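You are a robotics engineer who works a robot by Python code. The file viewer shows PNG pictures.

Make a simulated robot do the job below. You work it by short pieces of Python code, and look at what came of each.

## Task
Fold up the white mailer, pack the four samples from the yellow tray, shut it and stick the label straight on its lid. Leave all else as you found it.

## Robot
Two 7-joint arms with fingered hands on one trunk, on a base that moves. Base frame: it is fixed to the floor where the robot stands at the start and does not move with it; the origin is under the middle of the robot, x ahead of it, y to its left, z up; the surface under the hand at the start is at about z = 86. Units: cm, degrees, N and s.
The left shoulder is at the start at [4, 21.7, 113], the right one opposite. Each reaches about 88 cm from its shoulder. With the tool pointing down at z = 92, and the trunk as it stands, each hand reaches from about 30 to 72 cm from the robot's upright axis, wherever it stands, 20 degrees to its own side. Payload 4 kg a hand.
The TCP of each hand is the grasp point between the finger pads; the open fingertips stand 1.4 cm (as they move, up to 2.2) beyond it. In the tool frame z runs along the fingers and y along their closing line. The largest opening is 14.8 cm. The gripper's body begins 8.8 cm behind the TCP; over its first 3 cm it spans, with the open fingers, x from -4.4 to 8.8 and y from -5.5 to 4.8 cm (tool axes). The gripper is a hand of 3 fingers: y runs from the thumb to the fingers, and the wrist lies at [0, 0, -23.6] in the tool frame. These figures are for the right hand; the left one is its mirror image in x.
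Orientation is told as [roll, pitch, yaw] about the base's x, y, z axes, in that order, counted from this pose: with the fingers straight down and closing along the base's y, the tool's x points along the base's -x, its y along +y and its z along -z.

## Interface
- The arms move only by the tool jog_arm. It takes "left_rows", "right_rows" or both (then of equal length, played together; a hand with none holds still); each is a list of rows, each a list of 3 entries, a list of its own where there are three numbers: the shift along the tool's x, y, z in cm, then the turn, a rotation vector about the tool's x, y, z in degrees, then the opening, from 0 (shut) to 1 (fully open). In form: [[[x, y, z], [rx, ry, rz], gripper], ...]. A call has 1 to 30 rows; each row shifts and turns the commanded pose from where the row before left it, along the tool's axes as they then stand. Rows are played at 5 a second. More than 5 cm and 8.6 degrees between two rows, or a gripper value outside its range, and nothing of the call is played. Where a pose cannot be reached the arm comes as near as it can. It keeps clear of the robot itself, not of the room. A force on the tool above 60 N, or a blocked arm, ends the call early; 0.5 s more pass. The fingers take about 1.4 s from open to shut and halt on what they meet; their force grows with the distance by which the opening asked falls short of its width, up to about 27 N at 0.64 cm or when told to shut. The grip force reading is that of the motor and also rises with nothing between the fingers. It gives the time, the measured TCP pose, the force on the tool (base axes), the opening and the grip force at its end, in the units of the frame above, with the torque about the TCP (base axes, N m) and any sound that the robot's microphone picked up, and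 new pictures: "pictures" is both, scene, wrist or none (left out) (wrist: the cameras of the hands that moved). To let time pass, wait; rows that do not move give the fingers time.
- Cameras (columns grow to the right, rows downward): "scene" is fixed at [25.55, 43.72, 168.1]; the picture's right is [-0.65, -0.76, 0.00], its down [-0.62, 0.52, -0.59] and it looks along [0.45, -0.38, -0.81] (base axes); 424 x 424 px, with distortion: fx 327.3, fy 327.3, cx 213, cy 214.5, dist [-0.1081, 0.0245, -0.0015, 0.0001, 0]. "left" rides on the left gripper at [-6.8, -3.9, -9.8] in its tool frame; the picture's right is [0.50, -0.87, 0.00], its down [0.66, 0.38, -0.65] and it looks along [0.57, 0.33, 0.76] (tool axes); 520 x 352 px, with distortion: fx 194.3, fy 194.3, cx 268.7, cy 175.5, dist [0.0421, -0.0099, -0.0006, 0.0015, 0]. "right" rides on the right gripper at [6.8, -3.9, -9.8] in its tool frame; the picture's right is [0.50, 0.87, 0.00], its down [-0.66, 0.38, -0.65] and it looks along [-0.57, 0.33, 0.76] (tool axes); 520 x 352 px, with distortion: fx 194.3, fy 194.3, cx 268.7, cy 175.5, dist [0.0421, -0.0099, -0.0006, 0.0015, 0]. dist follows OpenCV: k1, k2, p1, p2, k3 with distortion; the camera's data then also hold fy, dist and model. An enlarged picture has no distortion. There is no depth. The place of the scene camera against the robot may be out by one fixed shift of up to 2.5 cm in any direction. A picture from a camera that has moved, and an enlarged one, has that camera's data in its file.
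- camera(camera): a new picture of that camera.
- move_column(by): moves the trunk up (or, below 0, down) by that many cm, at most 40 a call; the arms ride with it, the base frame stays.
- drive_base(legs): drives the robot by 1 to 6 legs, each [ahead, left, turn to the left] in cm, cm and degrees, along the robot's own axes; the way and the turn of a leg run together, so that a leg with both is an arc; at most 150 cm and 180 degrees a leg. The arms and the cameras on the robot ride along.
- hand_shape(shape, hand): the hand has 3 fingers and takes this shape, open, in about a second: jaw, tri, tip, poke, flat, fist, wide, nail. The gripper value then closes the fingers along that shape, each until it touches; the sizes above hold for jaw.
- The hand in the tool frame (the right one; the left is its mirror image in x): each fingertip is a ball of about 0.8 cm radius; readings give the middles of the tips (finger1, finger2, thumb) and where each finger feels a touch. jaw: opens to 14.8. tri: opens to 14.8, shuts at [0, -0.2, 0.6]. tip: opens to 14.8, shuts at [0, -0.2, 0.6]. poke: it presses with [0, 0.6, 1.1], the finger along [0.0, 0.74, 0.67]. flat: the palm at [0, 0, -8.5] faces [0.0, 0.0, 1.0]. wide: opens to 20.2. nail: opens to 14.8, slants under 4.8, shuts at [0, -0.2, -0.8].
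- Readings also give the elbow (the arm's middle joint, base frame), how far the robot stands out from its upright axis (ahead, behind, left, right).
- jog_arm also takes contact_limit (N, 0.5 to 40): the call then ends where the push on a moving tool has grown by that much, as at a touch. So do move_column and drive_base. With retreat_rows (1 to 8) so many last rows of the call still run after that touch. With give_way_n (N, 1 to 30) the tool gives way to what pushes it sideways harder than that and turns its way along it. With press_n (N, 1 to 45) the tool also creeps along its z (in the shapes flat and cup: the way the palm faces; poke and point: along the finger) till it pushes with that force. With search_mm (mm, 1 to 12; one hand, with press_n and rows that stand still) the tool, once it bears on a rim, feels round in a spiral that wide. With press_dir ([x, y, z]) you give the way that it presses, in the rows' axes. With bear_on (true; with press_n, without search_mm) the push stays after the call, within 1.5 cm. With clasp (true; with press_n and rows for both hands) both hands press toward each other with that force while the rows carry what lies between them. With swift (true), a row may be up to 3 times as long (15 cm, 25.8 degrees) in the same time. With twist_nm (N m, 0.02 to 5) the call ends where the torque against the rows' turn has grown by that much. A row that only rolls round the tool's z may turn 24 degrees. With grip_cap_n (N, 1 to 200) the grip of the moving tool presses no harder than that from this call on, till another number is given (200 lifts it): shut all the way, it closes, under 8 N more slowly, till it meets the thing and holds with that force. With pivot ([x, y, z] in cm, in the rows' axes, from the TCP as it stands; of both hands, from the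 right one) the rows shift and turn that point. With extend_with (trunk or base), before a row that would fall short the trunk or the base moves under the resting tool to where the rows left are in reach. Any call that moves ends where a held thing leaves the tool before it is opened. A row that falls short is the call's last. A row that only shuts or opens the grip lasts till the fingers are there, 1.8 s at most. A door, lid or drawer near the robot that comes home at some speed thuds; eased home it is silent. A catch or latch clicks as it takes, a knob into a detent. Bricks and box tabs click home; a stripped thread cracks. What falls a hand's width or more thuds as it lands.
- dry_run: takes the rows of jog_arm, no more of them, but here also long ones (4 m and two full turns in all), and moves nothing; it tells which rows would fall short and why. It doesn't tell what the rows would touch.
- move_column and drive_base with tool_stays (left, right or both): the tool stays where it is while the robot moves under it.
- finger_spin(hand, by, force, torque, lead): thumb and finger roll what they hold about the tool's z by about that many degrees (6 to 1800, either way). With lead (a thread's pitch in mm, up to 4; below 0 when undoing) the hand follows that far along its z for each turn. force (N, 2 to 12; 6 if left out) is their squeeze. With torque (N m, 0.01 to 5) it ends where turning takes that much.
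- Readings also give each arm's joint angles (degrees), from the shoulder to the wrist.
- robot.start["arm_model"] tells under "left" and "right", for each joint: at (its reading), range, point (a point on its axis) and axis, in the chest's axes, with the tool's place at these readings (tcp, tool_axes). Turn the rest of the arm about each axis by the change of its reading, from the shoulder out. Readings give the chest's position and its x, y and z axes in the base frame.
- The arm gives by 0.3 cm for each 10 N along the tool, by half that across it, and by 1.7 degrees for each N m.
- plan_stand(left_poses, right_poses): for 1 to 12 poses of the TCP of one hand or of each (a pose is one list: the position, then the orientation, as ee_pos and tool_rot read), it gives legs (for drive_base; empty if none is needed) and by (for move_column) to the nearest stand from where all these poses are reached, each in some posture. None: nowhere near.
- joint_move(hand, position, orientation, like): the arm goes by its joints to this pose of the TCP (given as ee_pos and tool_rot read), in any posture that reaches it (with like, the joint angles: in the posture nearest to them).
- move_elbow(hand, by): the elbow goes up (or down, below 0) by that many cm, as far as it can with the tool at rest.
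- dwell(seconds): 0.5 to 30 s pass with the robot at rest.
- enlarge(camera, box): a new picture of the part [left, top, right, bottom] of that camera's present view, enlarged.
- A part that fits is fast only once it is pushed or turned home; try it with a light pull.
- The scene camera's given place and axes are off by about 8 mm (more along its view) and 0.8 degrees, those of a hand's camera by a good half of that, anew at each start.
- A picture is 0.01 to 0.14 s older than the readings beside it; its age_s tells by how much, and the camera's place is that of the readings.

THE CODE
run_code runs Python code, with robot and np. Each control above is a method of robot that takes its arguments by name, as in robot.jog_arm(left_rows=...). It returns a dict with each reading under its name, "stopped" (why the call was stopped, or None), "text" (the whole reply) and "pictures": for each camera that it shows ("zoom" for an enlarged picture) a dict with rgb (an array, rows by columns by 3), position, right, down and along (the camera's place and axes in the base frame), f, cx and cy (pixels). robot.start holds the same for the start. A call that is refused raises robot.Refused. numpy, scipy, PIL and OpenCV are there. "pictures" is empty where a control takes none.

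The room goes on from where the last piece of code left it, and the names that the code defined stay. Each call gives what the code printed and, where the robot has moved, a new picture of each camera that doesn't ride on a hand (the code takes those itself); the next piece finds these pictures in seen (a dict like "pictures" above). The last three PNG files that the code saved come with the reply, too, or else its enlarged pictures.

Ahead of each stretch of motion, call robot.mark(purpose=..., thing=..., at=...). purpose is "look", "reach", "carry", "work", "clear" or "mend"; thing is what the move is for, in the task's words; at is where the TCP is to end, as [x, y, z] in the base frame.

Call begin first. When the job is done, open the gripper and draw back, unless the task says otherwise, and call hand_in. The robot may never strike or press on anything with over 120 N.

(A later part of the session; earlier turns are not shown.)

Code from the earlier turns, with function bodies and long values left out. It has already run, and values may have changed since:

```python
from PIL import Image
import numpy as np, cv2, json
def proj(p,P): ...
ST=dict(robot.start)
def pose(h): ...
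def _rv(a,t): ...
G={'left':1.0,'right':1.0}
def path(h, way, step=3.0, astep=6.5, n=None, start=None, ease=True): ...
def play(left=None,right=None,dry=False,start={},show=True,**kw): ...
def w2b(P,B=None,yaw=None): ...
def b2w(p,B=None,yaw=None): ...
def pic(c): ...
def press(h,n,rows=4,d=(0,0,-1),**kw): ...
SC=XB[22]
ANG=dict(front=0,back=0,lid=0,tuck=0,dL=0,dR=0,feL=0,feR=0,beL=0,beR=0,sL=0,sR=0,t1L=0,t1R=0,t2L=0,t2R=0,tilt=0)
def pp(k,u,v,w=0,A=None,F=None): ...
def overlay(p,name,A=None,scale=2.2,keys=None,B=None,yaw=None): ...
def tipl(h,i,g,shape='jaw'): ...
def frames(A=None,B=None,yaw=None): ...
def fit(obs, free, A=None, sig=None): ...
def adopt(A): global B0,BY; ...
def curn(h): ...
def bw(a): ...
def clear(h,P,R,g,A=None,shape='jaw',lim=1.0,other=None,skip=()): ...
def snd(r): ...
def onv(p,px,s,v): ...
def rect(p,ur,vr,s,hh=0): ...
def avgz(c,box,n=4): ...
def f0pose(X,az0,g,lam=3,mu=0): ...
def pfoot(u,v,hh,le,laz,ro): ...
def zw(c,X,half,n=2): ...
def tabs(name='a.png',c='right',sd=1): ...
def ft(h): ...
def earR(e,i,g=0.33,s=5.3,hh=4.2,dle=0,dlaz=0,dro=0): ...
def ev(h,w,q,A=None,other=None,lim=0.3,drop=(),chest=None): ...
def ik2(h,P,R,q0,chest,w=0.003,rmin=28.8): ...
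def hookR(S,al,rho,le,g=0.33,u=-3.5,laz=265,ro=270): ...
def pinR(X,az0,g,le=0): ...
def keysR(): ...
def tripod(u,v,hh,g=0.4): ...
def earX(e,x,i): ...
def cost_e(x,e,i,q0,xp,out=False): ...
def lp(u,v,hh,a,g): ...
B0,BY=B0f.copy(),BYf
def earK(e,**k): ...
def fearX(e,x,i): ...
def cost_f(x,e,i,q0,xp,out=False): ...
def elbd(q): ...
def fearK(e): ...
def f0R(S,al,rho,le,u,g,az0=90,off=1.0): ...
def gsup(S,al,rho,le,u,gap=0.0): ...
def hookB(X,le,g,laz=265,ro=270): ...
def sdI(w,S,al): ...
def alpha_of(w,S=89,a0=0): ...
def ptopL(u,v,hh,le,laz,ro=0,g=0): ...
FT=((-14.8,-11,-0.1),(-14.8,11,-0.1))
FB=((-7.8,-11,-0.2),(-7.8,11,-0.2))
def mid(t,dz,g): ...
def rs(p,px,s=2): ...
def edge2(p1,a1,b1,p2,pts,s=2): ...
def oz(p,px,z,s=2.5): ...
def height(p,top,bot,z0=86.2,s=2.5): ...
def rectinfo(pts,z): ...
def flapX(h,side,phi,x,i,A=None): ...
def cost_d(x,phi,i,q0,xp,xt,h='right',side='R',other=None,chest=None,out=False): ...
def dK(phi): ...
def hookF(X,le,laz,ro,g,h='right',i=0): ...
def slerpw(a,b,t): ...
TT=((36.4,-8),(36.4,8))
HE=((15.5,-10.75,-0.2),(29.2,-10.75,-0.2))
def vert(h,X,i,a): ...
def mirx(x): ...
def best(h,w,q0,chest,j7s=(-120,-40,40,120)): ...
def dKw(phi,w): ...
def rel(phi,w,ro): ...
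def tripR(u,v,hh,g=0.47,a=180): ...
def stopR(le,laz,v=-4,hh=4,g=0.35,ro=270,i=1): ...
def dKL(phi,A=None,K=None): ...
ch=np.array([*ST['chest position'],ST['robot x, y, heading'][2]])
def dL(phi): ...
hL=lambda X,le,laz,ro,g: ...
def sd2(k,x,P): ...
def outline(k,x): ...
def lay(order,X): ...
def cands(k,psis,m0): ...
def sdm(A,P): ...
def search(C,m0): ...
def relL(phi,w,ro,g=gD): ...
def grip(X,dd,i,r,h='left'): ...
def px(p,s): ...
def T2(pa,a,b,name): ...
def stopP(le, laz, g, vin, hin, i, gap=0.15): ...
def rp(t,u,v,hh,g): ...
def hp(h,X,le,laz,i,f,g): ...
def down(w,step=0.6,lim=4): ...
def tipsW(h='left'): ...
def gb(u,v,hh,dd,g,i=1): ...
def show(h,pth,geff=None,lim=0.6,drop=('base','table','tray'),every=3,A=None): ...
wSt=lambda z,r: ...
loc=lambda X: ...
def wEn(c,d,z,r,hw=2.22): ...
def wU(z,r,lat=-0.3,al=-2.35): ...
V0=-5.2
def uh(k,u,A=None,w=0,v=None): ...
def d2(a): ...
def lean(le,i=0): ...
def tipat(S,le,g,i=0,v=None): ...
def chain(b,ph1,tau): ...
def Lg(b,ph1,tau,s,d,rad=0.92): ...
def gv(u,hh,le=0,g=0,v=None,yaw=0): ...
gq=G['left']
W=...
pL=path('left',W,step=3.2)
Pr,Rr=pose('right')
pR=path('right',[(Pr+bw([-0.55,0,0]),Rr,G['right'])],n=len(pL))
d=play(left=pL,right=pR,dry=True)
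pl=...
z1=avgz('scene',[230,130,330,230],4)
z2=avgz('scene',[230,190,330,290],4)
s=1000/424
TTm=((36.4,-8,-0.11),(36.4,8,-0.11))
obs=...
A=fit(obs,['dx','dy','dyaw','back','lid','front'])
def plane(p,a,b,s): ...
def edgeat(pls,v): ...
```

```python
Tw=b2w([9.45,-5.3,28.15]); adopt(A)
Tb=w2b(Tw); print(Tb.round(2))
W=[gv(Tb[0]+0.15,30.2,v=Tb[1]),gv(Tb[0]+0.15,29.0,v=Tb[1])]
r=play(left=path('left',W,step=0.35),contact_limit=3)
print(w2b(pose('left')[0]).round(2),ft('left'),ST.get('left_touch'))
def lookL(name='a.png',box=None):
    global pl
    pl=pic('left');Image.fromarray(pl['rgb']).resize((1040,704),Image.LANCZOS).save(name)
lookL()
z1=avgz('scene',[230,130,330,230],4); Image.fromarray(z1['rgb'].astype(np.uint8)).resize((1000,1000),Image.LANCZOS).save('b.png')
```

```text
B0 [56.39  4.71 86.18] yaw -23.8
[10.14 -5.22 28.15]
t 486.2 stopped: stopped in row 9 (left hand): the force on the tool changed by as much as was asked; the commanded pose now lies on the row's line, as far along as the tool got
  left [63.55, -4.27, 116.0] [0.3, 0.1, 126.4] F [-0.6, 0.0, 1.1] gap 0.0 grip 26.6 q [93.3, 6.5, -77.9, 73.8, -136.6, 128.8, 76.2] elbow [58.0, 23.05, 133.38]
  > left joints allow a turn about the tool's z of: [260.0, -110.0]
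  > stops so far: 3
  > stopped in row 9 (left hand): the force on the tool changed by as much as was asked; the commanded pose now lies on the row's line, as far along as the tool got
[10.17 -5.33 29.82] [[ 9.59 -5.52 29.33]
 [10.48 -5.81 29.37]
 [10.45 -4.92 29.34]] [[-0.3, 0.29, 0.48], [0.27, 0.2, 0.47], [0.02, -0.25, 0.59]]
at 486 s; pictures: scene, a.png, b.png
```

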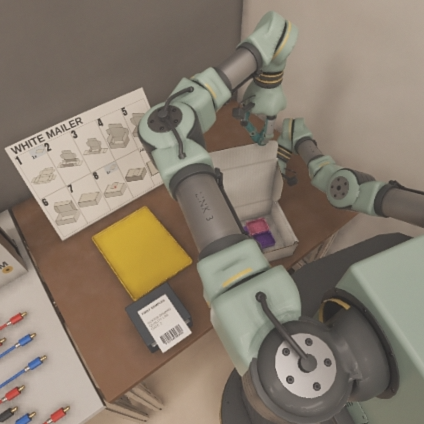

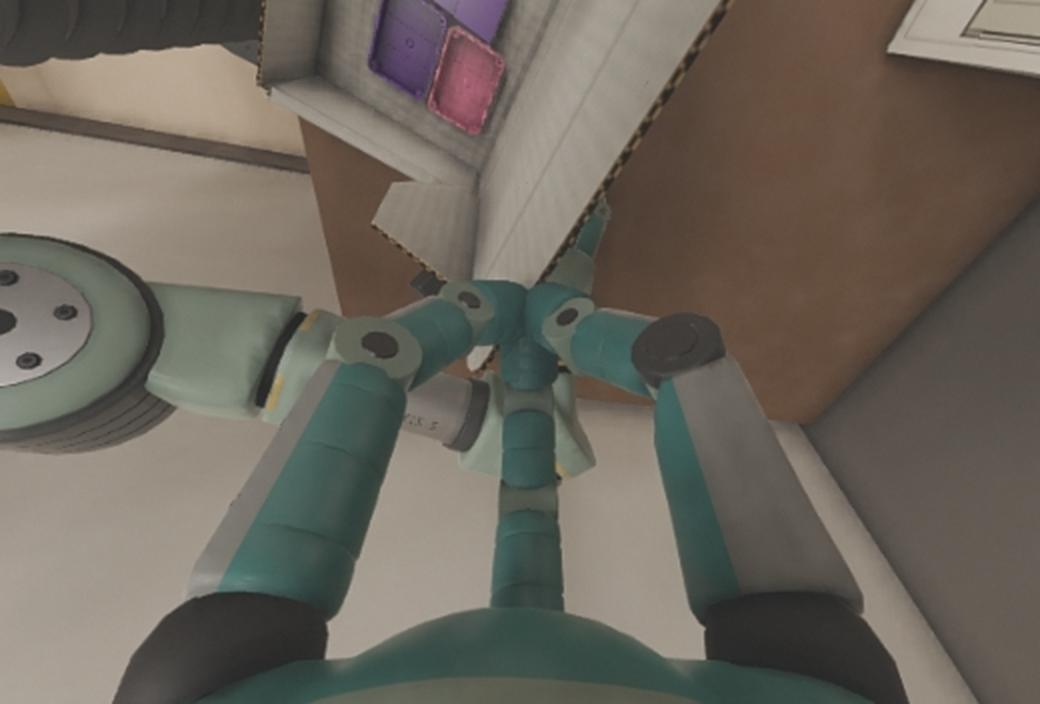

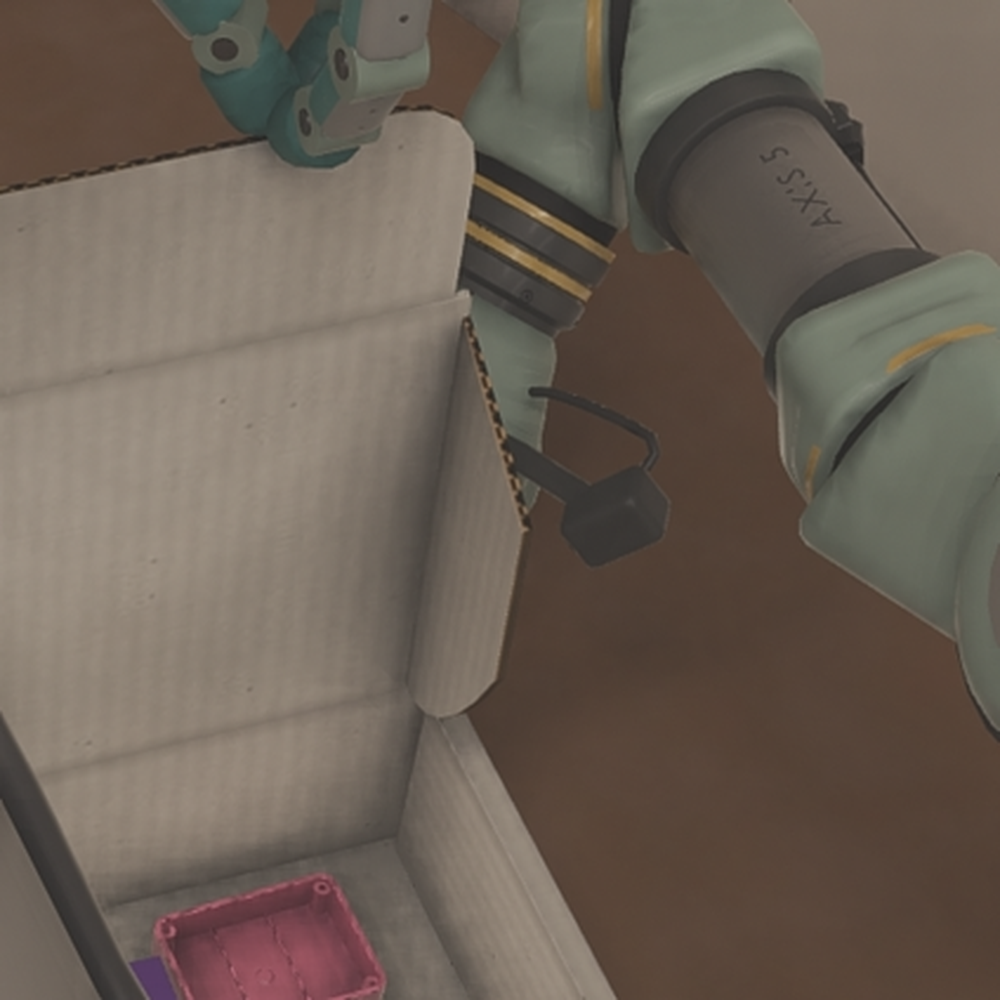

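```python
print(edgeat([plane(z1,(10,188),(400,109),s),plane(pl,(728,0),(541,282),2)],-5.3).round(2))
robot.mark(purpose='work',thing="mailer's tuck flap",at=b2w([3,V0,23]).tolist())
r=press('left',4,rows=5)
print(w2b(pose('left')[0]).round(2),ft('left'),r.get('left_touch'))
lookL()
```

```text
[10.23 -5.3  28.02]
t 487.5 stopped: None
  left [63.59, -4.31, 115.99] [0.3, 0.1, 126.4] F [0.2, -0.6, 4.0] gap 0.0 grip 27.6 q [93.3, 6.4, -77.9, 73.5, -136.6, 128.6, 76.2] elbow [57.93, 22.96, 133.53]
  > left_mean force: [0.41, 0.23, 3.0]
  > right_mean force: [0.17, 0.02, -0.15]
  > left joints allow a turn about the tool's z of: [260.0, -110.0]
  > stops so far: 3
[10.22 -5.35 29.81] [[ 9.64 -5.54 29.32]
 [10.54 -5.83 29.36]
 [10.5  -4.94 29.33]] None
at 487 s; pictures: scene, a.png
```

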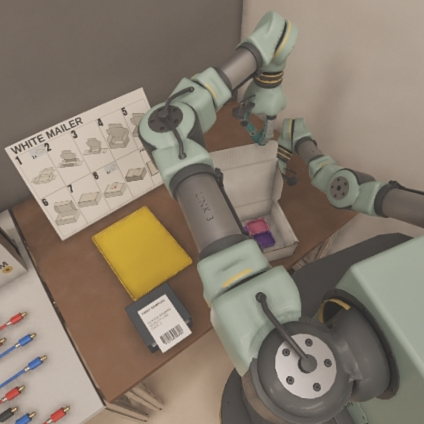

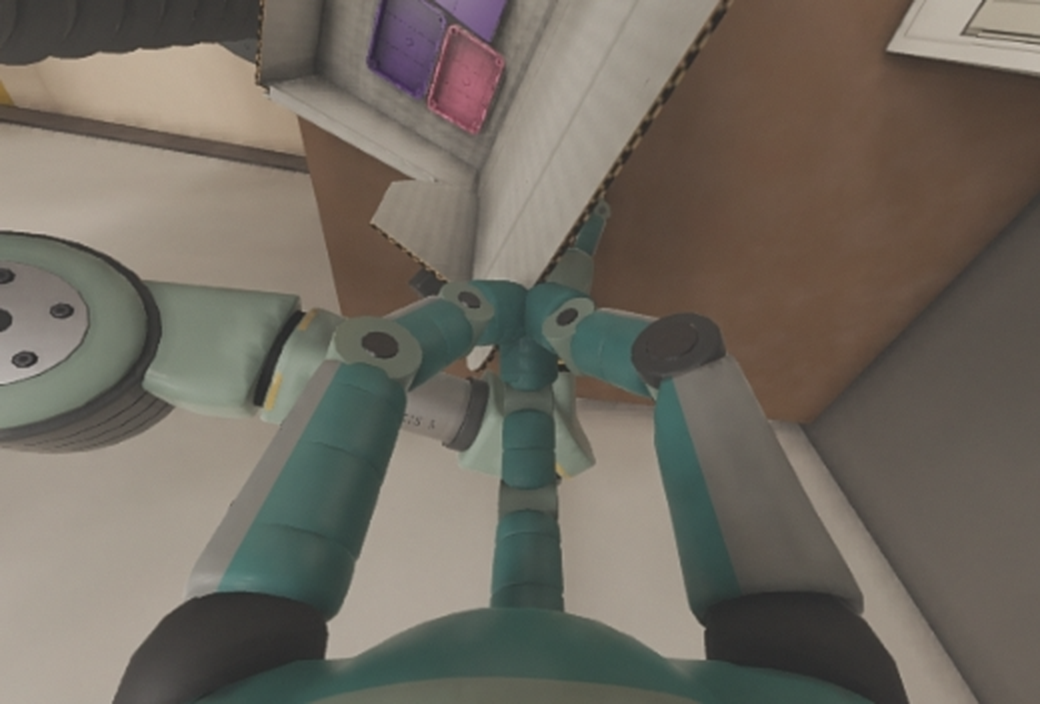

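```python
def FB_(r,h='left'):
    f=np.array(r.get(h+'_mean force',r[h+'_ft_force'])); return (f@_rv([0,0,1],np.radians(BY))).round(2)
def mv(pth,n=2,**kw):
    r=play(left=list(pth)+[pth[-1]]*n,**kw); print('TCP',w2b(pose('left')[0]).round(2),'F',FB_(r),'Fr',FB_(r,'right'),'tips',ft('left').tolist(),r.get('left_touch'),r.get('right_touch')); return r
def lookS(name='b.png',box=[220,120,340,240]):
    global z1
    z1=avgz('scene',box,3); z1['rgb']=z1['rgb'].astype(np.uint8); Image.fromarray(z1['rgb']).resize((1000,1000),Image.LANCZOS).save(name)
P,R=pose('left')
pth=path('left',[(P+bw([-4.0,0,0]),R,0)],step=0.7)
r=mv(pth,n=3,press_n=7,press_dir=(R.T@np.array([0,0,-1.])).round(4).tolist())
lookL();lookS()
```

```text
t 489.8 stopped: None
  left [59.97, -2.69, 115.96] [0.1, 0.2, 126.4] F [0.8, -0.3, 6.9] gap 0.0 grip 26.9 q [92.1, 9.5, -76.3, 85.6, -136.7, 130.7, 83.8] elbow [58.7, 24.62, 133.0]
  > left_mean force: [-0.13, 0.1, 5.78]
  > right_mean force: [0.14, -0.15, 0.12]
  > left joints allow a turn about the tool's z of: [260.0, -100.0]
  > stops so far: 3
TCP [ 6.26 -5.33 29.78] F [-0.16  0.04  5.78] Fr [ 0.19 -0.08  0.12] tips [[5.68, -5.52, 29.29], [6.52, -5.93, 29.27], [6.53, -4.91, 29.3]] None None
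at 490 s; pictures: scene, a.png, b.png
```

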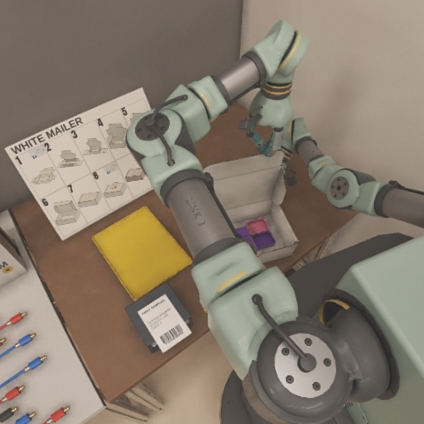

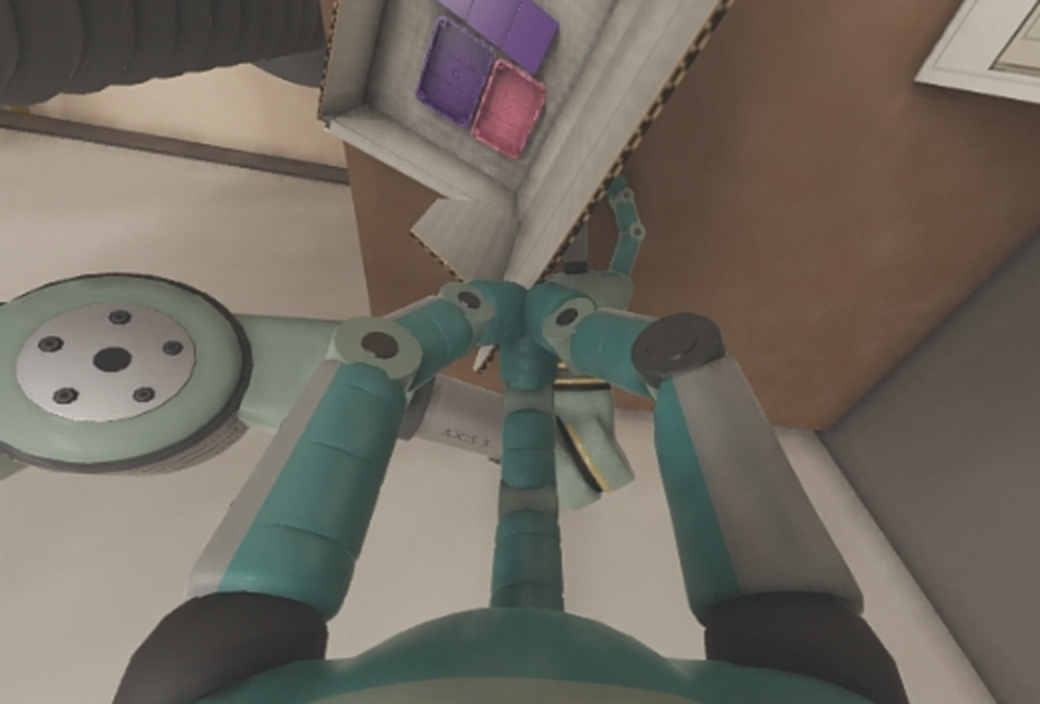

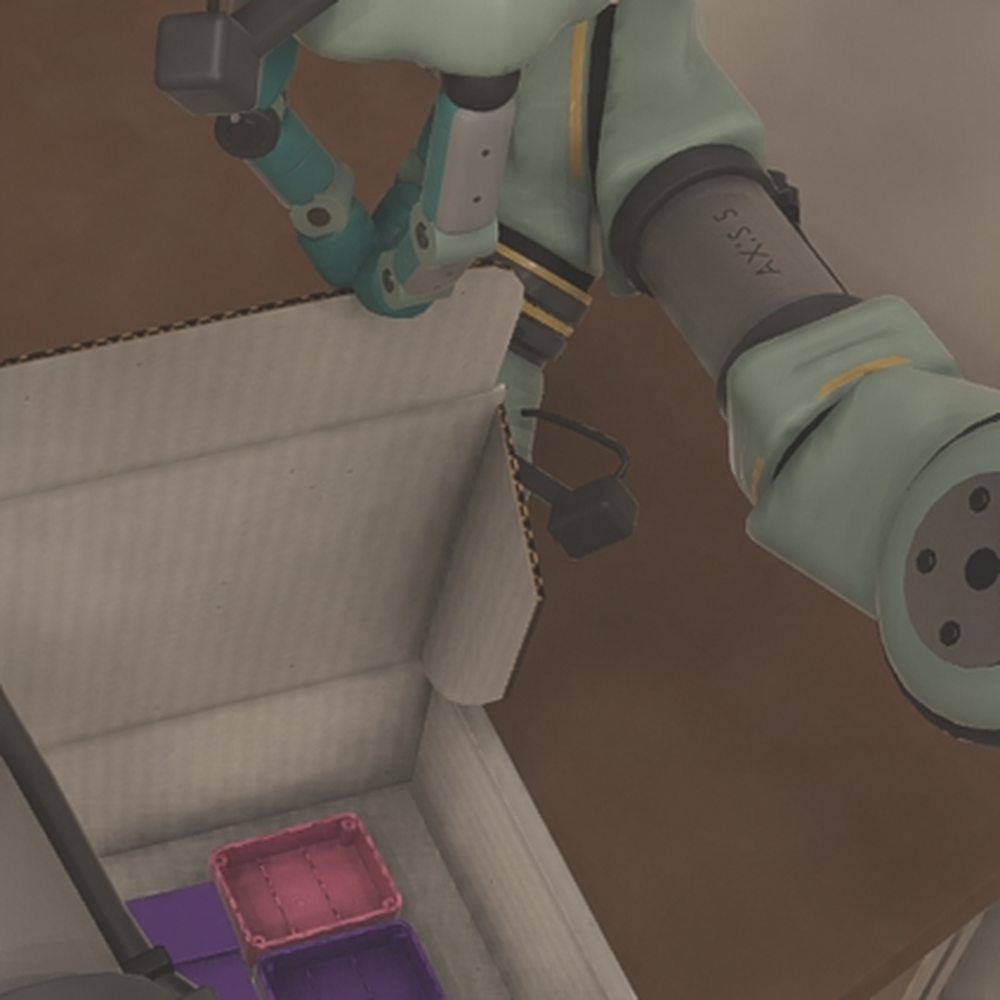

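```python
H2e=((29.8,-10),(29.8,10)); H1e=((14.9,-10),(14.9,10)); H0e=((7.7,-10),(7.7,10))
obs=[(z1,s,'tuck',TTm,(10,362)),(z1,s,'tuck',TTm,(340,292)),(z1,s,'lid',H2e,(10,497)),(z1,s,'lid',H2e,(480,391)),
(z1,s,'back',H1e,(60,745)),(z1,s,'back',H1e,(410,660)),(z1,s,'base',H0e,(110,858)),(z1,s,'base',H0e,(400,782)),
(pl,2,'tuck',TTm,(728,0)),(pl,2,'tuck',TTm,(541,282)),(pl,2,'lid',H2e,(672,28)),(pl,2,'lid',H2e,(520,255))]
A=fit(obs[:10],['back','lid','tuck'])
overlay(z1,'b.png',A=A,scale=s,keys=['back','lid','tuck','dR','base']); overlay(pl,'a.png',A=A,scale=2,keys=['back','lid','tuck','dR','base','front'])
print(w2b(pp('tuck',36.4,-5.2,-0.11,A=A)).round(2))
```

```text
{'back': (87.63, 0.7), 'lid': (6.73, 1.1), 'tuck': (3.81, 1.2)} max err 0.16
[ 6.07 -5.15 28.2 ]
at 490 s; pictures: b.png, a.png
```

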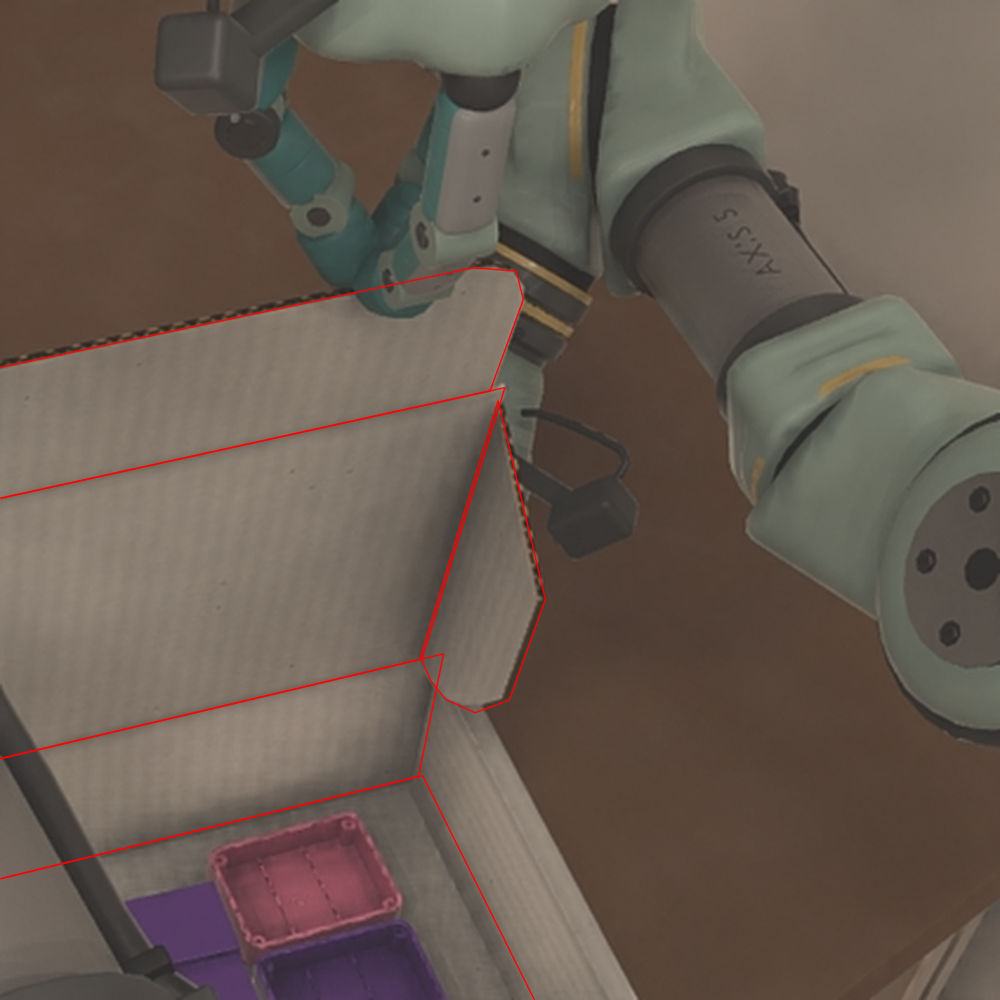

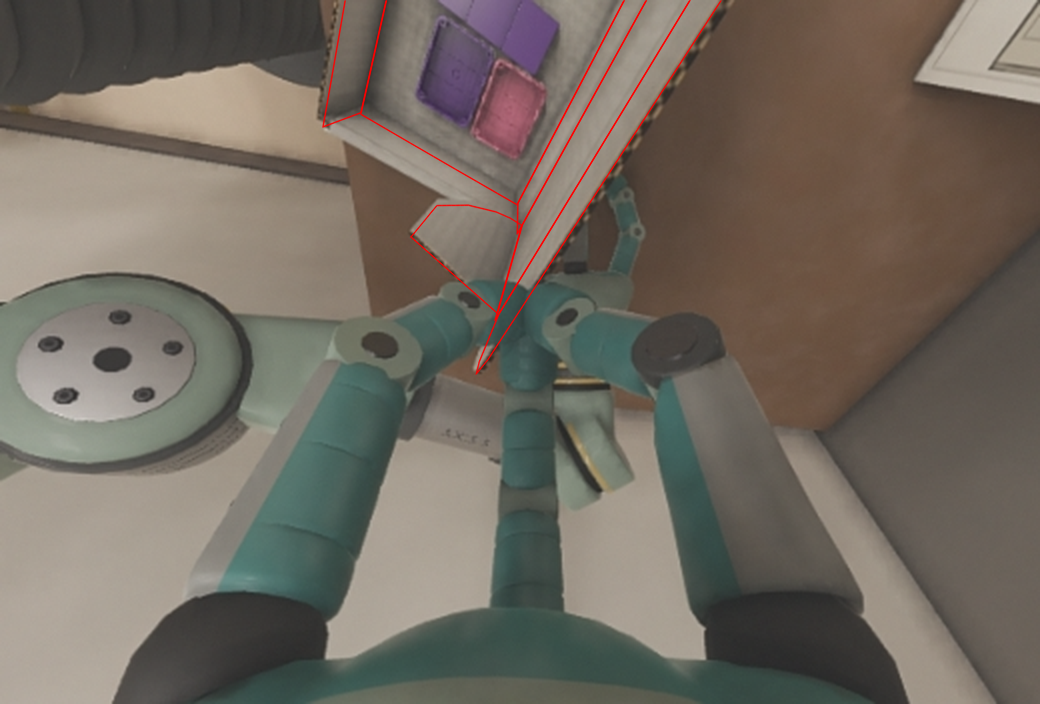

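```python
ANG.update(back=87.6)
DH=0.23
def groove(ph1,tau,le,b=87.6):
    A={'back':b,'lid':ph1-b,'tuck':tau}; T=uh('tuck',36.4,A,w=-0.11)+[0.04,DH]
    R=lean(le); ax=np.array([-np.sin(np.radians(le)),np.cos(np.radians(le))]); bk=np.array([ax[1],-ax[0]])
    X=T+1.35*ax+0.15*bk; return b2w([X[0],-5.3,X[1]]),R,0
W=[groove(*a) for a in[(92.5,20,-1.5),(91,35,-5),(89,55,-11),(87,78,-20)]]
print([w2b(w[0]).round(2) for w in W],w2b(groove(94.4,3.8,0)[0]).round(2))
pth=path('left',W,step=0.65,astep=3)
show('left',pth,lim=-5,every=4); d=play(left=pth,dry=True)
if 'every row is in reach' in d['text']:
    r=mv(pth,n=3,contact_limit=28); snd(r) if False else None
    lookL();lookS()
```

```text
[array([ 5.2, -5.3, 29.4]), array([ 4.31, -5.3 , 28.67]), array([ 3.5 , -5.3 , 27.22]), array([ 3.15, -5.3 , 24.99])] [ 6.25 -5.3  29.78]
0 [ 5.9 -5.3 29.7] [  91.    9.  -77.   85. -137.  131.   83.] 0.0 {}
4 [ 4.4 -5.3 28.8] [  90.    9.  -77.   85. -135.  132.   83.] 0.0 {}
8 [ 3.3 -5.3 26.6] [  89.    8.  -79.   78. -131.  134.   78.] 0.0 {}
12 [ 3.1 -5.3 25. ] [  88.    6.  -81.   71. -128.  136.   72.] 0.0 {}
every row is in reach
left fingertips at the last pose, as now bent (base frame): [[56.4, -1.1, 110.6], [56.9, -1.8, 110.3], [57.4, -0.9, 110.3]]
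t 493.4 stopped: None
  left [57.17, -1.32, 110.95] [10.3, -17.3, 124.5] F [-0.2, 0.9, 3.9] gap 0.0 grip 26.9 q [88.0, 6.4, -81.5, 72.7, -127.2, 135.5, 73.5] elbow [58.11, 23.06, 130.34]
  > left_mean force: [-0.28, 0.3, 4.56]
  > right_mean force: [0.28, 0.01, -0.2]
  > left joints allow a turn about the tool's z of: [250.0, -120.0]
  > stops so far: 3
TCP [ 3.14 -5.2  24.77] F [-0.38  0.16  4.56] Fr [ 0.25  0.12 -0.2 ] tips [[2.34, -5.33, 24.41], [3.21, -5.8, 24.2], [3.24, -4.79, 24.22]] None None
at 493 s; pictures: scene, a.png, b.png
```

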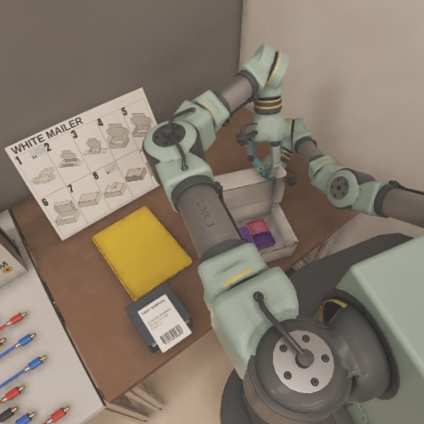

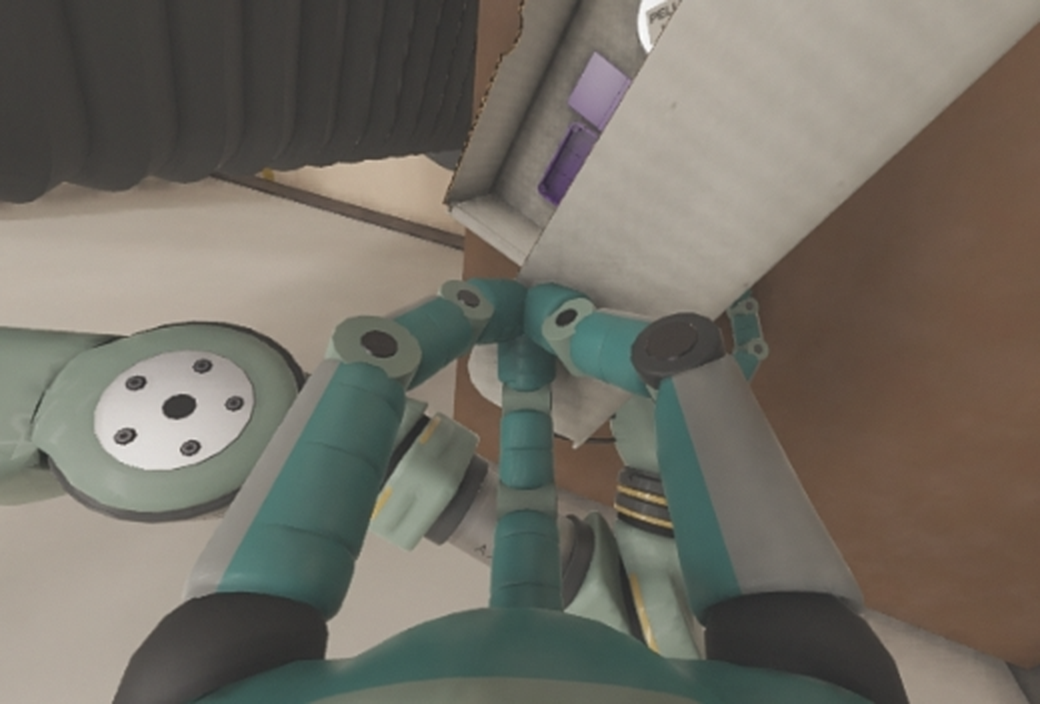

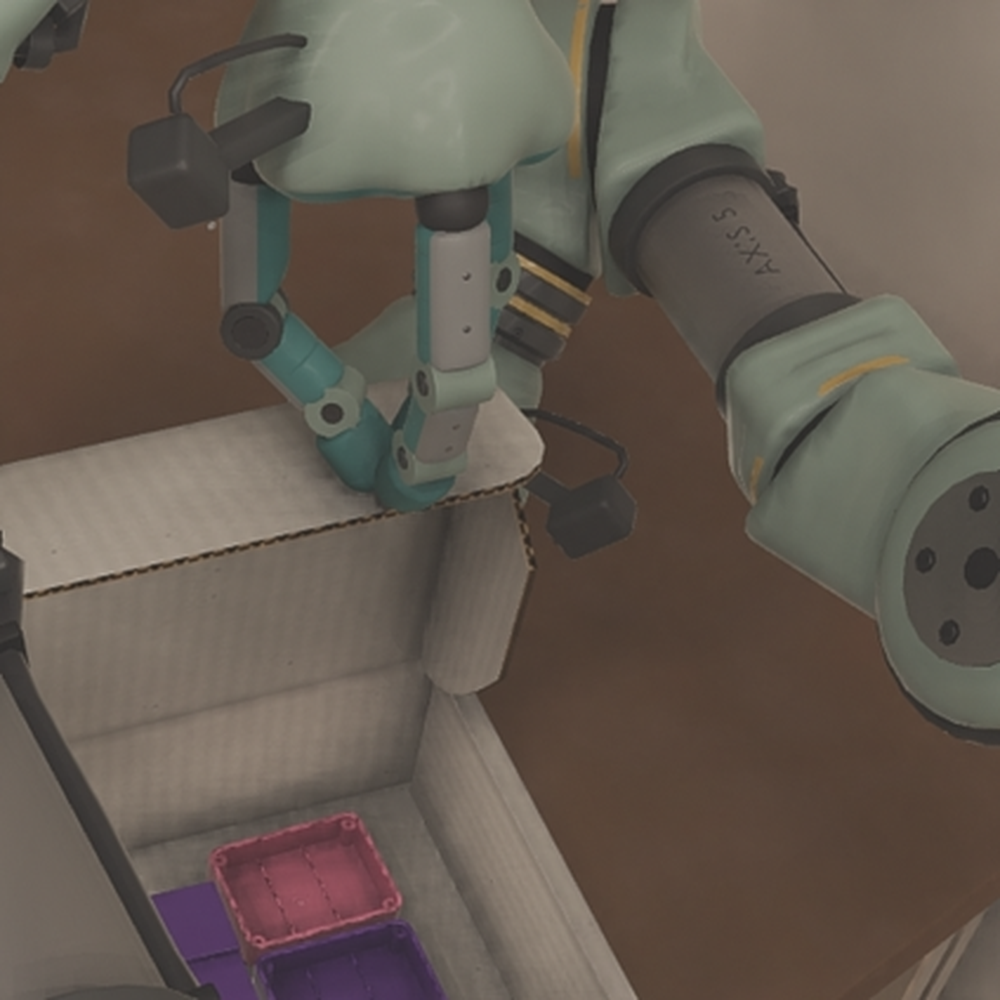

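```python
TTo=((36.4,-8,-0.23),(36.4,8,-0.23)); H2o=((29.9,-10,-0.2),(29.9,10,-0.2))
obs=[(z1,s,'tuck',TTm,(30,595)),(z1,s,'tuck',TTm,(380,518)),(z1,s,'lid',H2o,(0,465)),(z1,s,'lid',H2o,(280,404)),
(z1,s,'back',H1e,(85,740)),(z1,s,'back',H1e,(410,660)),
(pl,2,'tuck',TTo,(683,0)),(pl,2,'tuck',TTo,(522,272)),(pl,2,'lid',H2o,(1040,30)),(pl,2,'lid',H2o,(750,290))]
A=fit(obs,['back','lid','tuck'],A={'lid':0,'tuck':75})
def rel(A):
    F=frames(A); out={}
    for k,u0 in(('tuck',29.8),('lid',29.8)):
        X=tipsW('left'); L=(X-F[k][:3,3])@F[k][:3,:3]/SC; out[k]=np.c_[L[:,0]-u0*SC,-L[:,2]].round(2).tolist()
    print(out,'H2',uh('lid',29.8,A).round(2),'T',uh('tuck',36.4,A).round(2),'phi1',A.get('back',ANG['back'])+A['lid'])
rel(A)
print('edge',edgeat([plane(z1,(30,595),(380,518),s),plane(pl,(683,0),(522,272),2)],-5.3).round(2),'H2',edgeat([plane(z1,(0,465),(280,404),s),plane(pl,(1040,30),(750,290),2)],-5.3).round(2))
```

```text
{'back': (87.77, 0.7), 'lid': (2.36, 1.1), 'tuck': (76.58, 1.1)} max err 0.1
{'tuck': [[6.08, 1.28], [5.18, 1.28], [5.15, 1.3]], 'lid': [[2.66, -5.61], [2.44, -4.74], [2.46, -4.71]]} H2 [ 7.96 21.77] T [ 1.6  23.27] phi1 90.13
edge [ 1.69 -5.3  23.23] H2 [ 8.   -5.3  21.91]
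at 493 s; pictures: none, as the robot has not moved
```

```python
ANG.update(back=87.7,lid=2.4,tuck=76.6)
def stage(ph1,tau,s,le,r,rad=1.28,b=87.7,v=-5.25):
    A={'back':b,'lid':ph1-b,'tuck':tau}; H2=uh('lid',29.8,A)
    S=H2+d2(ph1+tau)*s+d2(ph1+tau-90)*rad
    Q=S+1.5*r*np.array([np.cos(np.radians(le)),np.sin(np.radians(le))])
    dq=(Q-H2)@d2(ph1-90); d=-(Q-H2)@d2(ph1); ht=(Q-H2)@d2(ph1+tau-90)
    print('ph1',ph1,'S',S.round(2),'Q',Q.round(2),'off lid',round(dq,2),'d',round(d,2),'over tuck',round(ht,2),'T',uh('tuck',36.4,A).round(2))
    return tipat(S,le,(r-0.8)/7.4,v=v),A
P,R=pose('left')
w0=(P+bw([1.0,0,-0.24]),R,0)
SA=[stage(*a) for a in[(89.5,78,5.3,-8,1.1),(92,80,5.3,-3,2.4),(97,84,5.3,5,4.3)]]
pth=path('left',[w0]+[w for w,A in SA],step=0.7,astep=3.5)
print(len(pth)); 
for w in pth: print((w2b(w[0]+w[1]@tipl('left',0,w[2]))).round(2),round(w[2],3))
d=play(left=pth,dry=True)
```

```text
ph1 89.5 S [ 3.23 24.16] Q [ 4.87 23.93] off lid -3.28 d -2.14 over tuck 1.41 T [ 1.75 23.18]
ph1 92 S [ 2.42 23.76] Q [ 6.01 23.57] off lid -1.41 d -1.87 over tuck 1.59 T [ 1.02 22.67]
ph1 97 S [ 0.88 22.84] Q [ 7.31 23.41] off lid 1.31 d -1.6 over tuck 1.73 T [-0.33 21.54]
12
[ 2.61 -5.2  24.37] 0.0
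[ 3.01 -5.2  24.27] 0.0
[ 3.2  -5.21 24.24] 0.002
[ 3.23 -5.22 24.22] 0.012
[ 3.21 -5.23 24.21] 0.022
[ 3.21 -5.24 24.19] 0.033
[ 3.   -5.25 24.13] 0.085
[ 2.53 -5.25 23.82] 0.195
[ 2.03 -5.25 23.55] 0.285
[ 1.61 -5.25 23.3 ] 0.358
[ 1.24 -5.25 23.06] 0.419
[ 0.88 -5.25 22.84] 0.473
every row is in reach
left fingertips at the last pose, as now bent (base frame): [[58.3, -1.9, 109.2], [58.9, -2.7, 109.4], [59.3, -1.8, 109.4]]
at 493 s; pictures: scene
```

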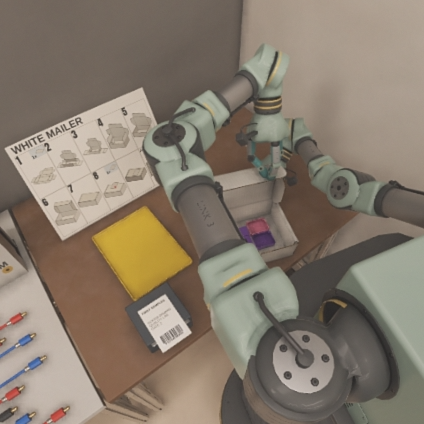

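```python
pth=[(p,R_,0 if g<0.03 else g) for p,R_,g in pth]
robot.mark(purpose='work',thing="mailer's lid and tuck",at=b2w([-4,V0,12]).tolist())
r=mv(pth,n=3)
lookL();lookS()
```

```text
t 497.0 stopped: None
  left [58.74, -2.12, 110.24] [-2.1, 3.7, 126.1] F [-1.4, 0.4, 4.4] gap 7.14 grip 0.0 q [85.4, 11.7, -78.2, 95.3, -141.7, 124.7, 93.0] elbow [59.13, 26.04, 128.44]
  > left_mean force: [-0.1, 0.27, 3.58]
  > left_touch: [[-4.05, 2.29, 1.43], -, -]
  > right_mean force: [-0.22, 0.06, -0.31]
  > left joints allow a turn about the tool's z of: [280.0, -90.0]
  > stops so far: 3
TCP [ 4.9  -5.3  24.06] F [-0.2   0.21  3.58] Fr [-0.23 -0.03 -0.31] tips [[0.38, -5.35, 23.12], [7.06, -8.99, 23.59], [7.07, -1.54, 23.61]] [[-4.05, 2.29, 1.43], None, None] None
at 497 s; pictures: scene, a.png, b.png
```

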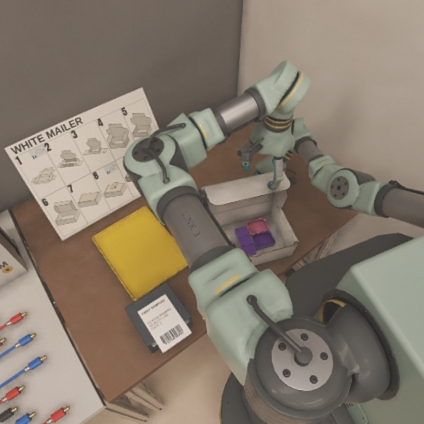

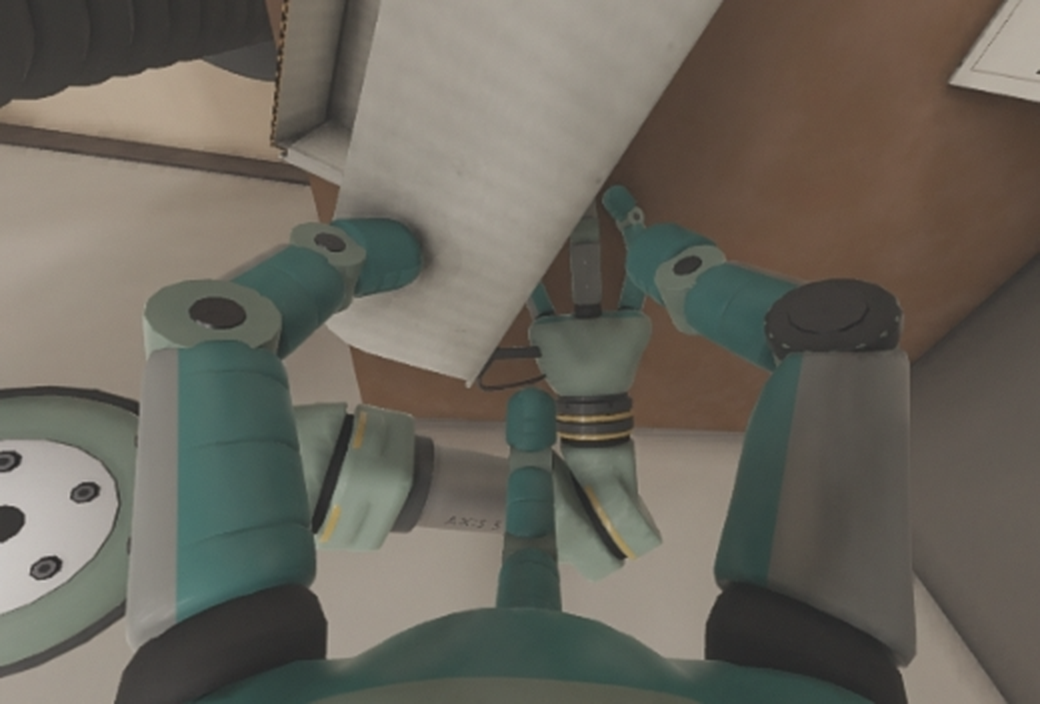

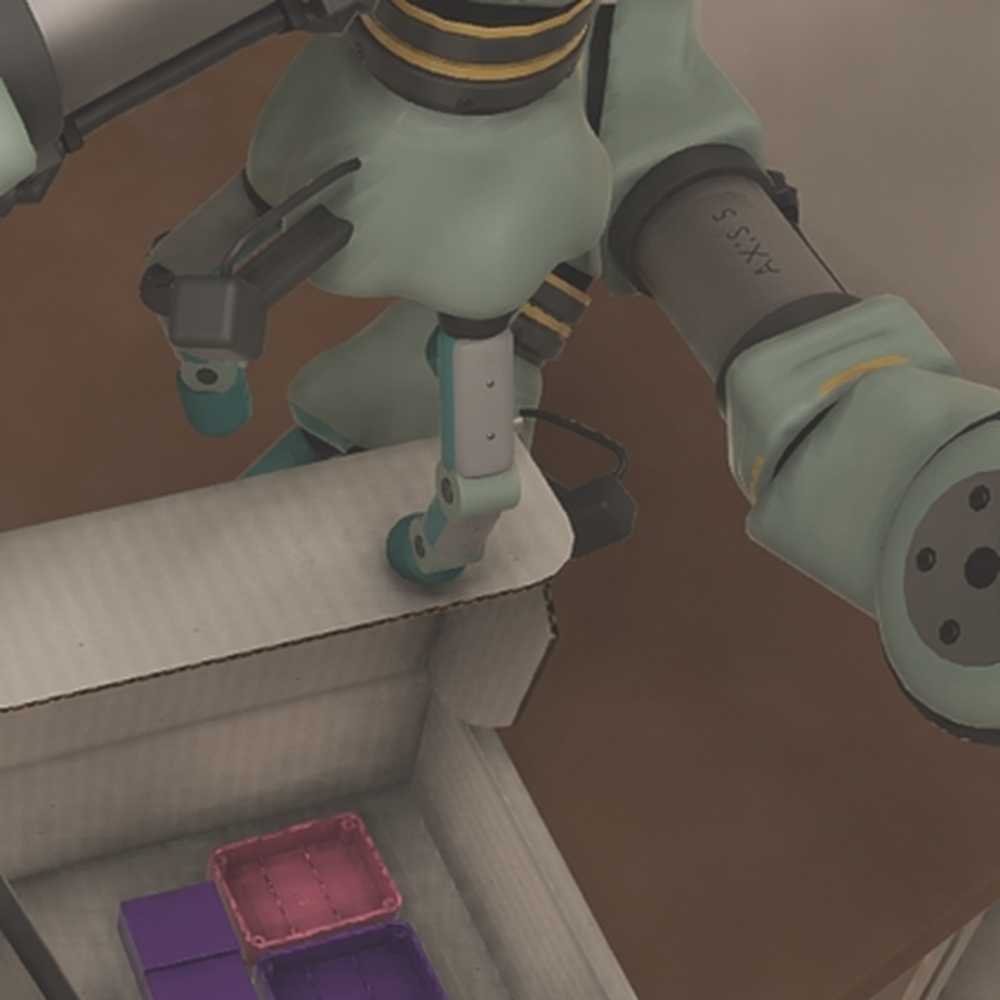

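```python
obs=[(z1,s,'tuck',TTm,(10,709)),(z1,s,'tuck',TTm,(490,598)),(z1,s,'lid',H2o,(0,533)),(z1,s,'lid',H2o,(420,438)),
(z1,s,'back',H1e,(20,775)),(z1,s,'back',H1e,(410,676)),
(pl,2,'tuck',TTo,(381,0)),(pl,2,'tuck',TTo,(337,200)),(pl,2,'lid',H2o,(721,0)),(pl,2,'lid',H2o,(480,370))]
A=fit(obs,['back','lid','tuck'],A={'lid':10,'tuck':80}); rel(A)
print('edge',edgeat([plane(z1,(10,709),(490,598),s),plane(pl,(381,0),(337,200),2)],-5.3).round(2),'H2',edgeat([plane(z1,(0,533),(420,438),s),plane(pl,(721,0),(480,370),2)],-5.3).round(2))
print(ST['left_fingertips'], uh('front',-14.8), uh('back',14.9,A))
overlay(z1,'b.png',A=A,scale=s,keys=['back','lid','tuck','dR','base'])
```

```text
{'back': (93.87, 0.7), 'lid': (4.37, 1.0), 'tuck': (76.13, 1.1)} max err 0.22
{'tuck': [[4.87, 1.04], [-1.73, 2.17], [-1.73, 2.19]], 'lid': [[2.18, -4.48], [1.69, 2.19], [1.71, 2.21]]} H2 [ 5.13 21.6 ] T [-1.37 22.24] phi1 98.24000000000001
edge [-1.39 -5.3  22.37] H2 [ 4.78 -5.3  22.7 ]
[[-3.94, 2.33, 0.6], [3.68, 2.13, 0.63], [-0.04, -4.32, 0.61]] [-8.11  6.92] [7.24 7.01]
at 497 s; pictures: b.png
```

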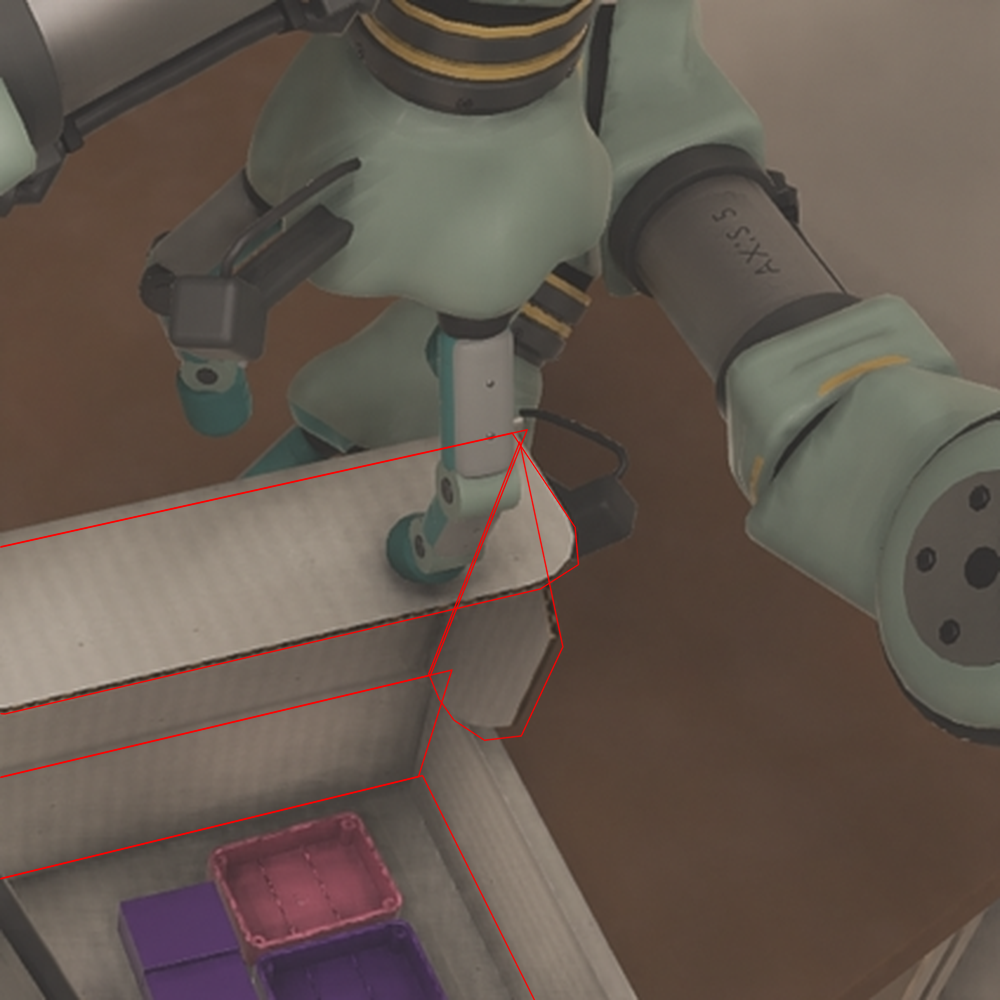

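```python
SA=[stage(ph,t,s_,le,r_,rad=rd,b=b) for ph,t,s_,le,r_,b,rd in[(110,84,4.8,7,4.45,95,1.15),(125,90,4.6,11,4.6,95,1.1),(137,96,4.4,16,4.8,94,1.05),(145,99,4.3,19,4.9,93,1.05)]]
fin=[stage(ph,t,s_,le,r_,rad=rd,b=b) for ph,t,s_,le,r_,b,rd in[(152,101,4.25,21,5.1,93,1.0),(158,101,4.2,22,5.4,93,1.0)]]
pth=path('left',[w for w,A in SA],step=1.3,astep=3.5)
print(len(pth))
q=np.array(ST['left_joint angles'],float)
for w,A in SA+fin:
    q,e=ik2('left',w[0],w[1],q,ch); c={k:v for k,v in clear('left',*w,lim=0.8,other=curn('right'),A=A).items()}
    print(w2b(w[0]).round(1),q.round(0),round(e,2),c)
d=play(left=pth+[w for w,A in fin],dry=True)
print([round(w[2],3) for w in pth])
```

```text
ph1 110 S [-2.87 20.81] Q [ 3.75 21.62] off lid 1.85 d -0.14 over tuck 0.34 T [-4.27 19.28]
ph1 125 S [-5.75 17.34] Q [ 1.02 18.66] off lid 1.7 d 1.71 over tuck -1.71 T [-6.7  15.33]
ph1 137 S [-7.04 14.18] Q [-0.12 16.17] off lid 1.69 d 3.12 over tuck -3.28 T [-7.49 11.85]
ph1 145 S [-7.56 12.07] Q [-0.61 14.46] off lid 1.53 d 3.96 over tuck -4.15 T [-7.59  9.6 ]
ph1 152 S [-7.87 10.17] Q [-0.72 12.91] off lid 1.41 d 4.85 over tuck -5.03 T [-7.58  7.69]
ph1 158 S [-8.1   8.61] Q [-0.59 11.64] off lid 1.31 d 5.65 over tuck -5.79 T [-7.57  6.13]
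14
[ 1.5 -5.3 21.9] [  82.   14.  -79.  105. -146.  125.  100.] 0.0 {'tip1-lid': 0.8, 'tip2-lid': 0.8, 'tip0-tuck': 0.1}
[-1.3 -5.2 18.8] [  78.   15.  -82.  115. -153.  124.  108.] 0.0 {'tip1-lid': 0.6, 'tip2-lid': 0.6, 'tip0-tuck': 0.0}
[-2.6 -5.2 16.1] [  75.   15.  -86.  121. -161.  124.  114.] 0.0 {'tip1-lid': 0.6, 'tip2-lid': 0.6, 'tip0-tuck': -0.0}
[-3.1 -5.2 14.2] [  77.   15.  -93.  123. -162.  117.  122.] 0.0 {'tip1-lid': 0.4, 'tip2-lid': 0.4, 'tip0-tuck': -0.0}
[-3.3 -5.3 12.6] [  79.   14. -100.  123. -162.  111.  130.] 0.0 {'tip1-lid': 0.3, 'tip2-lid': 0.3, 'tip0-tuck': -0.1}
[-3.3 -5.3 11.2] [  80.   13. -105.  123. -162.  107.  135.] 0.0 {'tip1-lid': 0.2, 'tip2-lid': 0.2, 'f0-tuck': 0.7, 'tip0-tuck': -0.1, 'tip1-dR': 0.6}
every row is in reach
left fingertips at the last pose, as now bent (base frame): [[48.2, 2.6, 94.8], [52.1, -3.0, 97.2], [55.0, 3.7, 97.2]]
[np.float64(0.476), np.float64(0.48), np.float64(0.484), np.float64(0.488), np.float64(0.494), np.float64(0.499), np.float64(0.506), np.float64(0.512), np.float64(0.521), np.float64(0.53), np.float64(0.539), np.float64(0.545), np.float64(0.55), np.float64(0.554)]
at 497 s; pictures: scene
```

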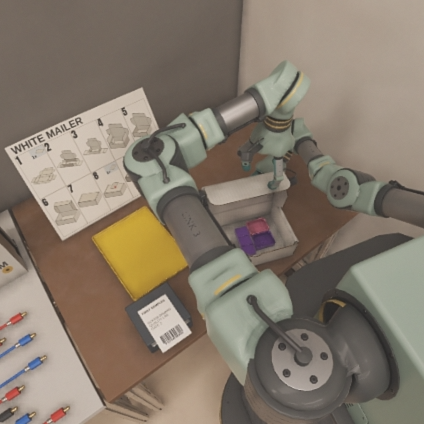

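```python
g0=G['left']
SA=[stage(ph,t,s_,le,4.55,rad=rd,b=b) for ph,t,s_,le,b,rd in[(110,84,4.8,7,95,1.15),(125,90,4.6,11,95,1.1),(137,96,4.4,16,94,1.05),(144,99,4.3,20,93,1.05)]]
pth=path('left',[(w[0],w[1],g0) for w,A in SA],step=1.2,astep=3.5)
r=mv(pth,n=3,contact_limit=15)
lookL();lookS(box=[220,160,340,280])
pr=pic('right');Image.fromarray(pr['rgb']).resize((1040,704),Image.LANCZOS).save('c.png')
```

```text
ph1 110 S [-2.87 20.81] Q [ 3.9  21.64] off lid 2.0 d -0.11 over tuck 0.32 T [-4.27 19.28]
ph1 125 S [-5.75 17.34] Q [ 0.95 18.64] off lid 1.63 d 1.68 over tuck -1.68 T [-6.7  15.33]
ph1 137 S [-7.04 14.18] Q [-0.48 16.06] off lid 1.36 d 2.93 over tuck -3.06 T [-7.49 11.85]
ph1 144 S [-7.47 12.33] Q [-1.05 14.66] off lid 1.25 d 3.45 over tuck -3.6 T [-7.54  9.86]
t 503.4 stopped: None
  left [51.29, 1.33, 100.27] [-10.1, 17.4, 124.9] F [-4.1, 1.5, 2.3] gap 7.06 grip 0.1 q [84.1, 13.9, -100.8, 124.9, -156.2, 108.8, 133.5] elbow [59.12, 27.59, 126.55]
  > left_mean force: [-3.02, 0.81, 2.24]
  > left_touch: [[-3.88, 2.06, 1.47], [3.57, 2.54, 1.5], -]
  > right_mean force: [1.7, -1.12, 0.02]
  > right_touch: [[4.05, 1.7, -0.29], -, -]
  > left joints allow a turn about the tool's z of: [360.0, -50.0]
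  > stops so far: 3
TCP [-3.31 -5.15 14.09] F [-3.09 -0.48  2.24] Fr [ 2.01 -0.34  0.02] tips [[-7.34, -5.15, 12.01], [-1.08, -8.83, 14.24], [-1.11, -1.38, 14.23]] [[-3.88, 2.06, 1.47], [3.57, 2.54, 1.5], None] [[4.05, 1.7, -0.29], None, None]
at 503 s; pictures: scene, a.png, b.png, c.png
```

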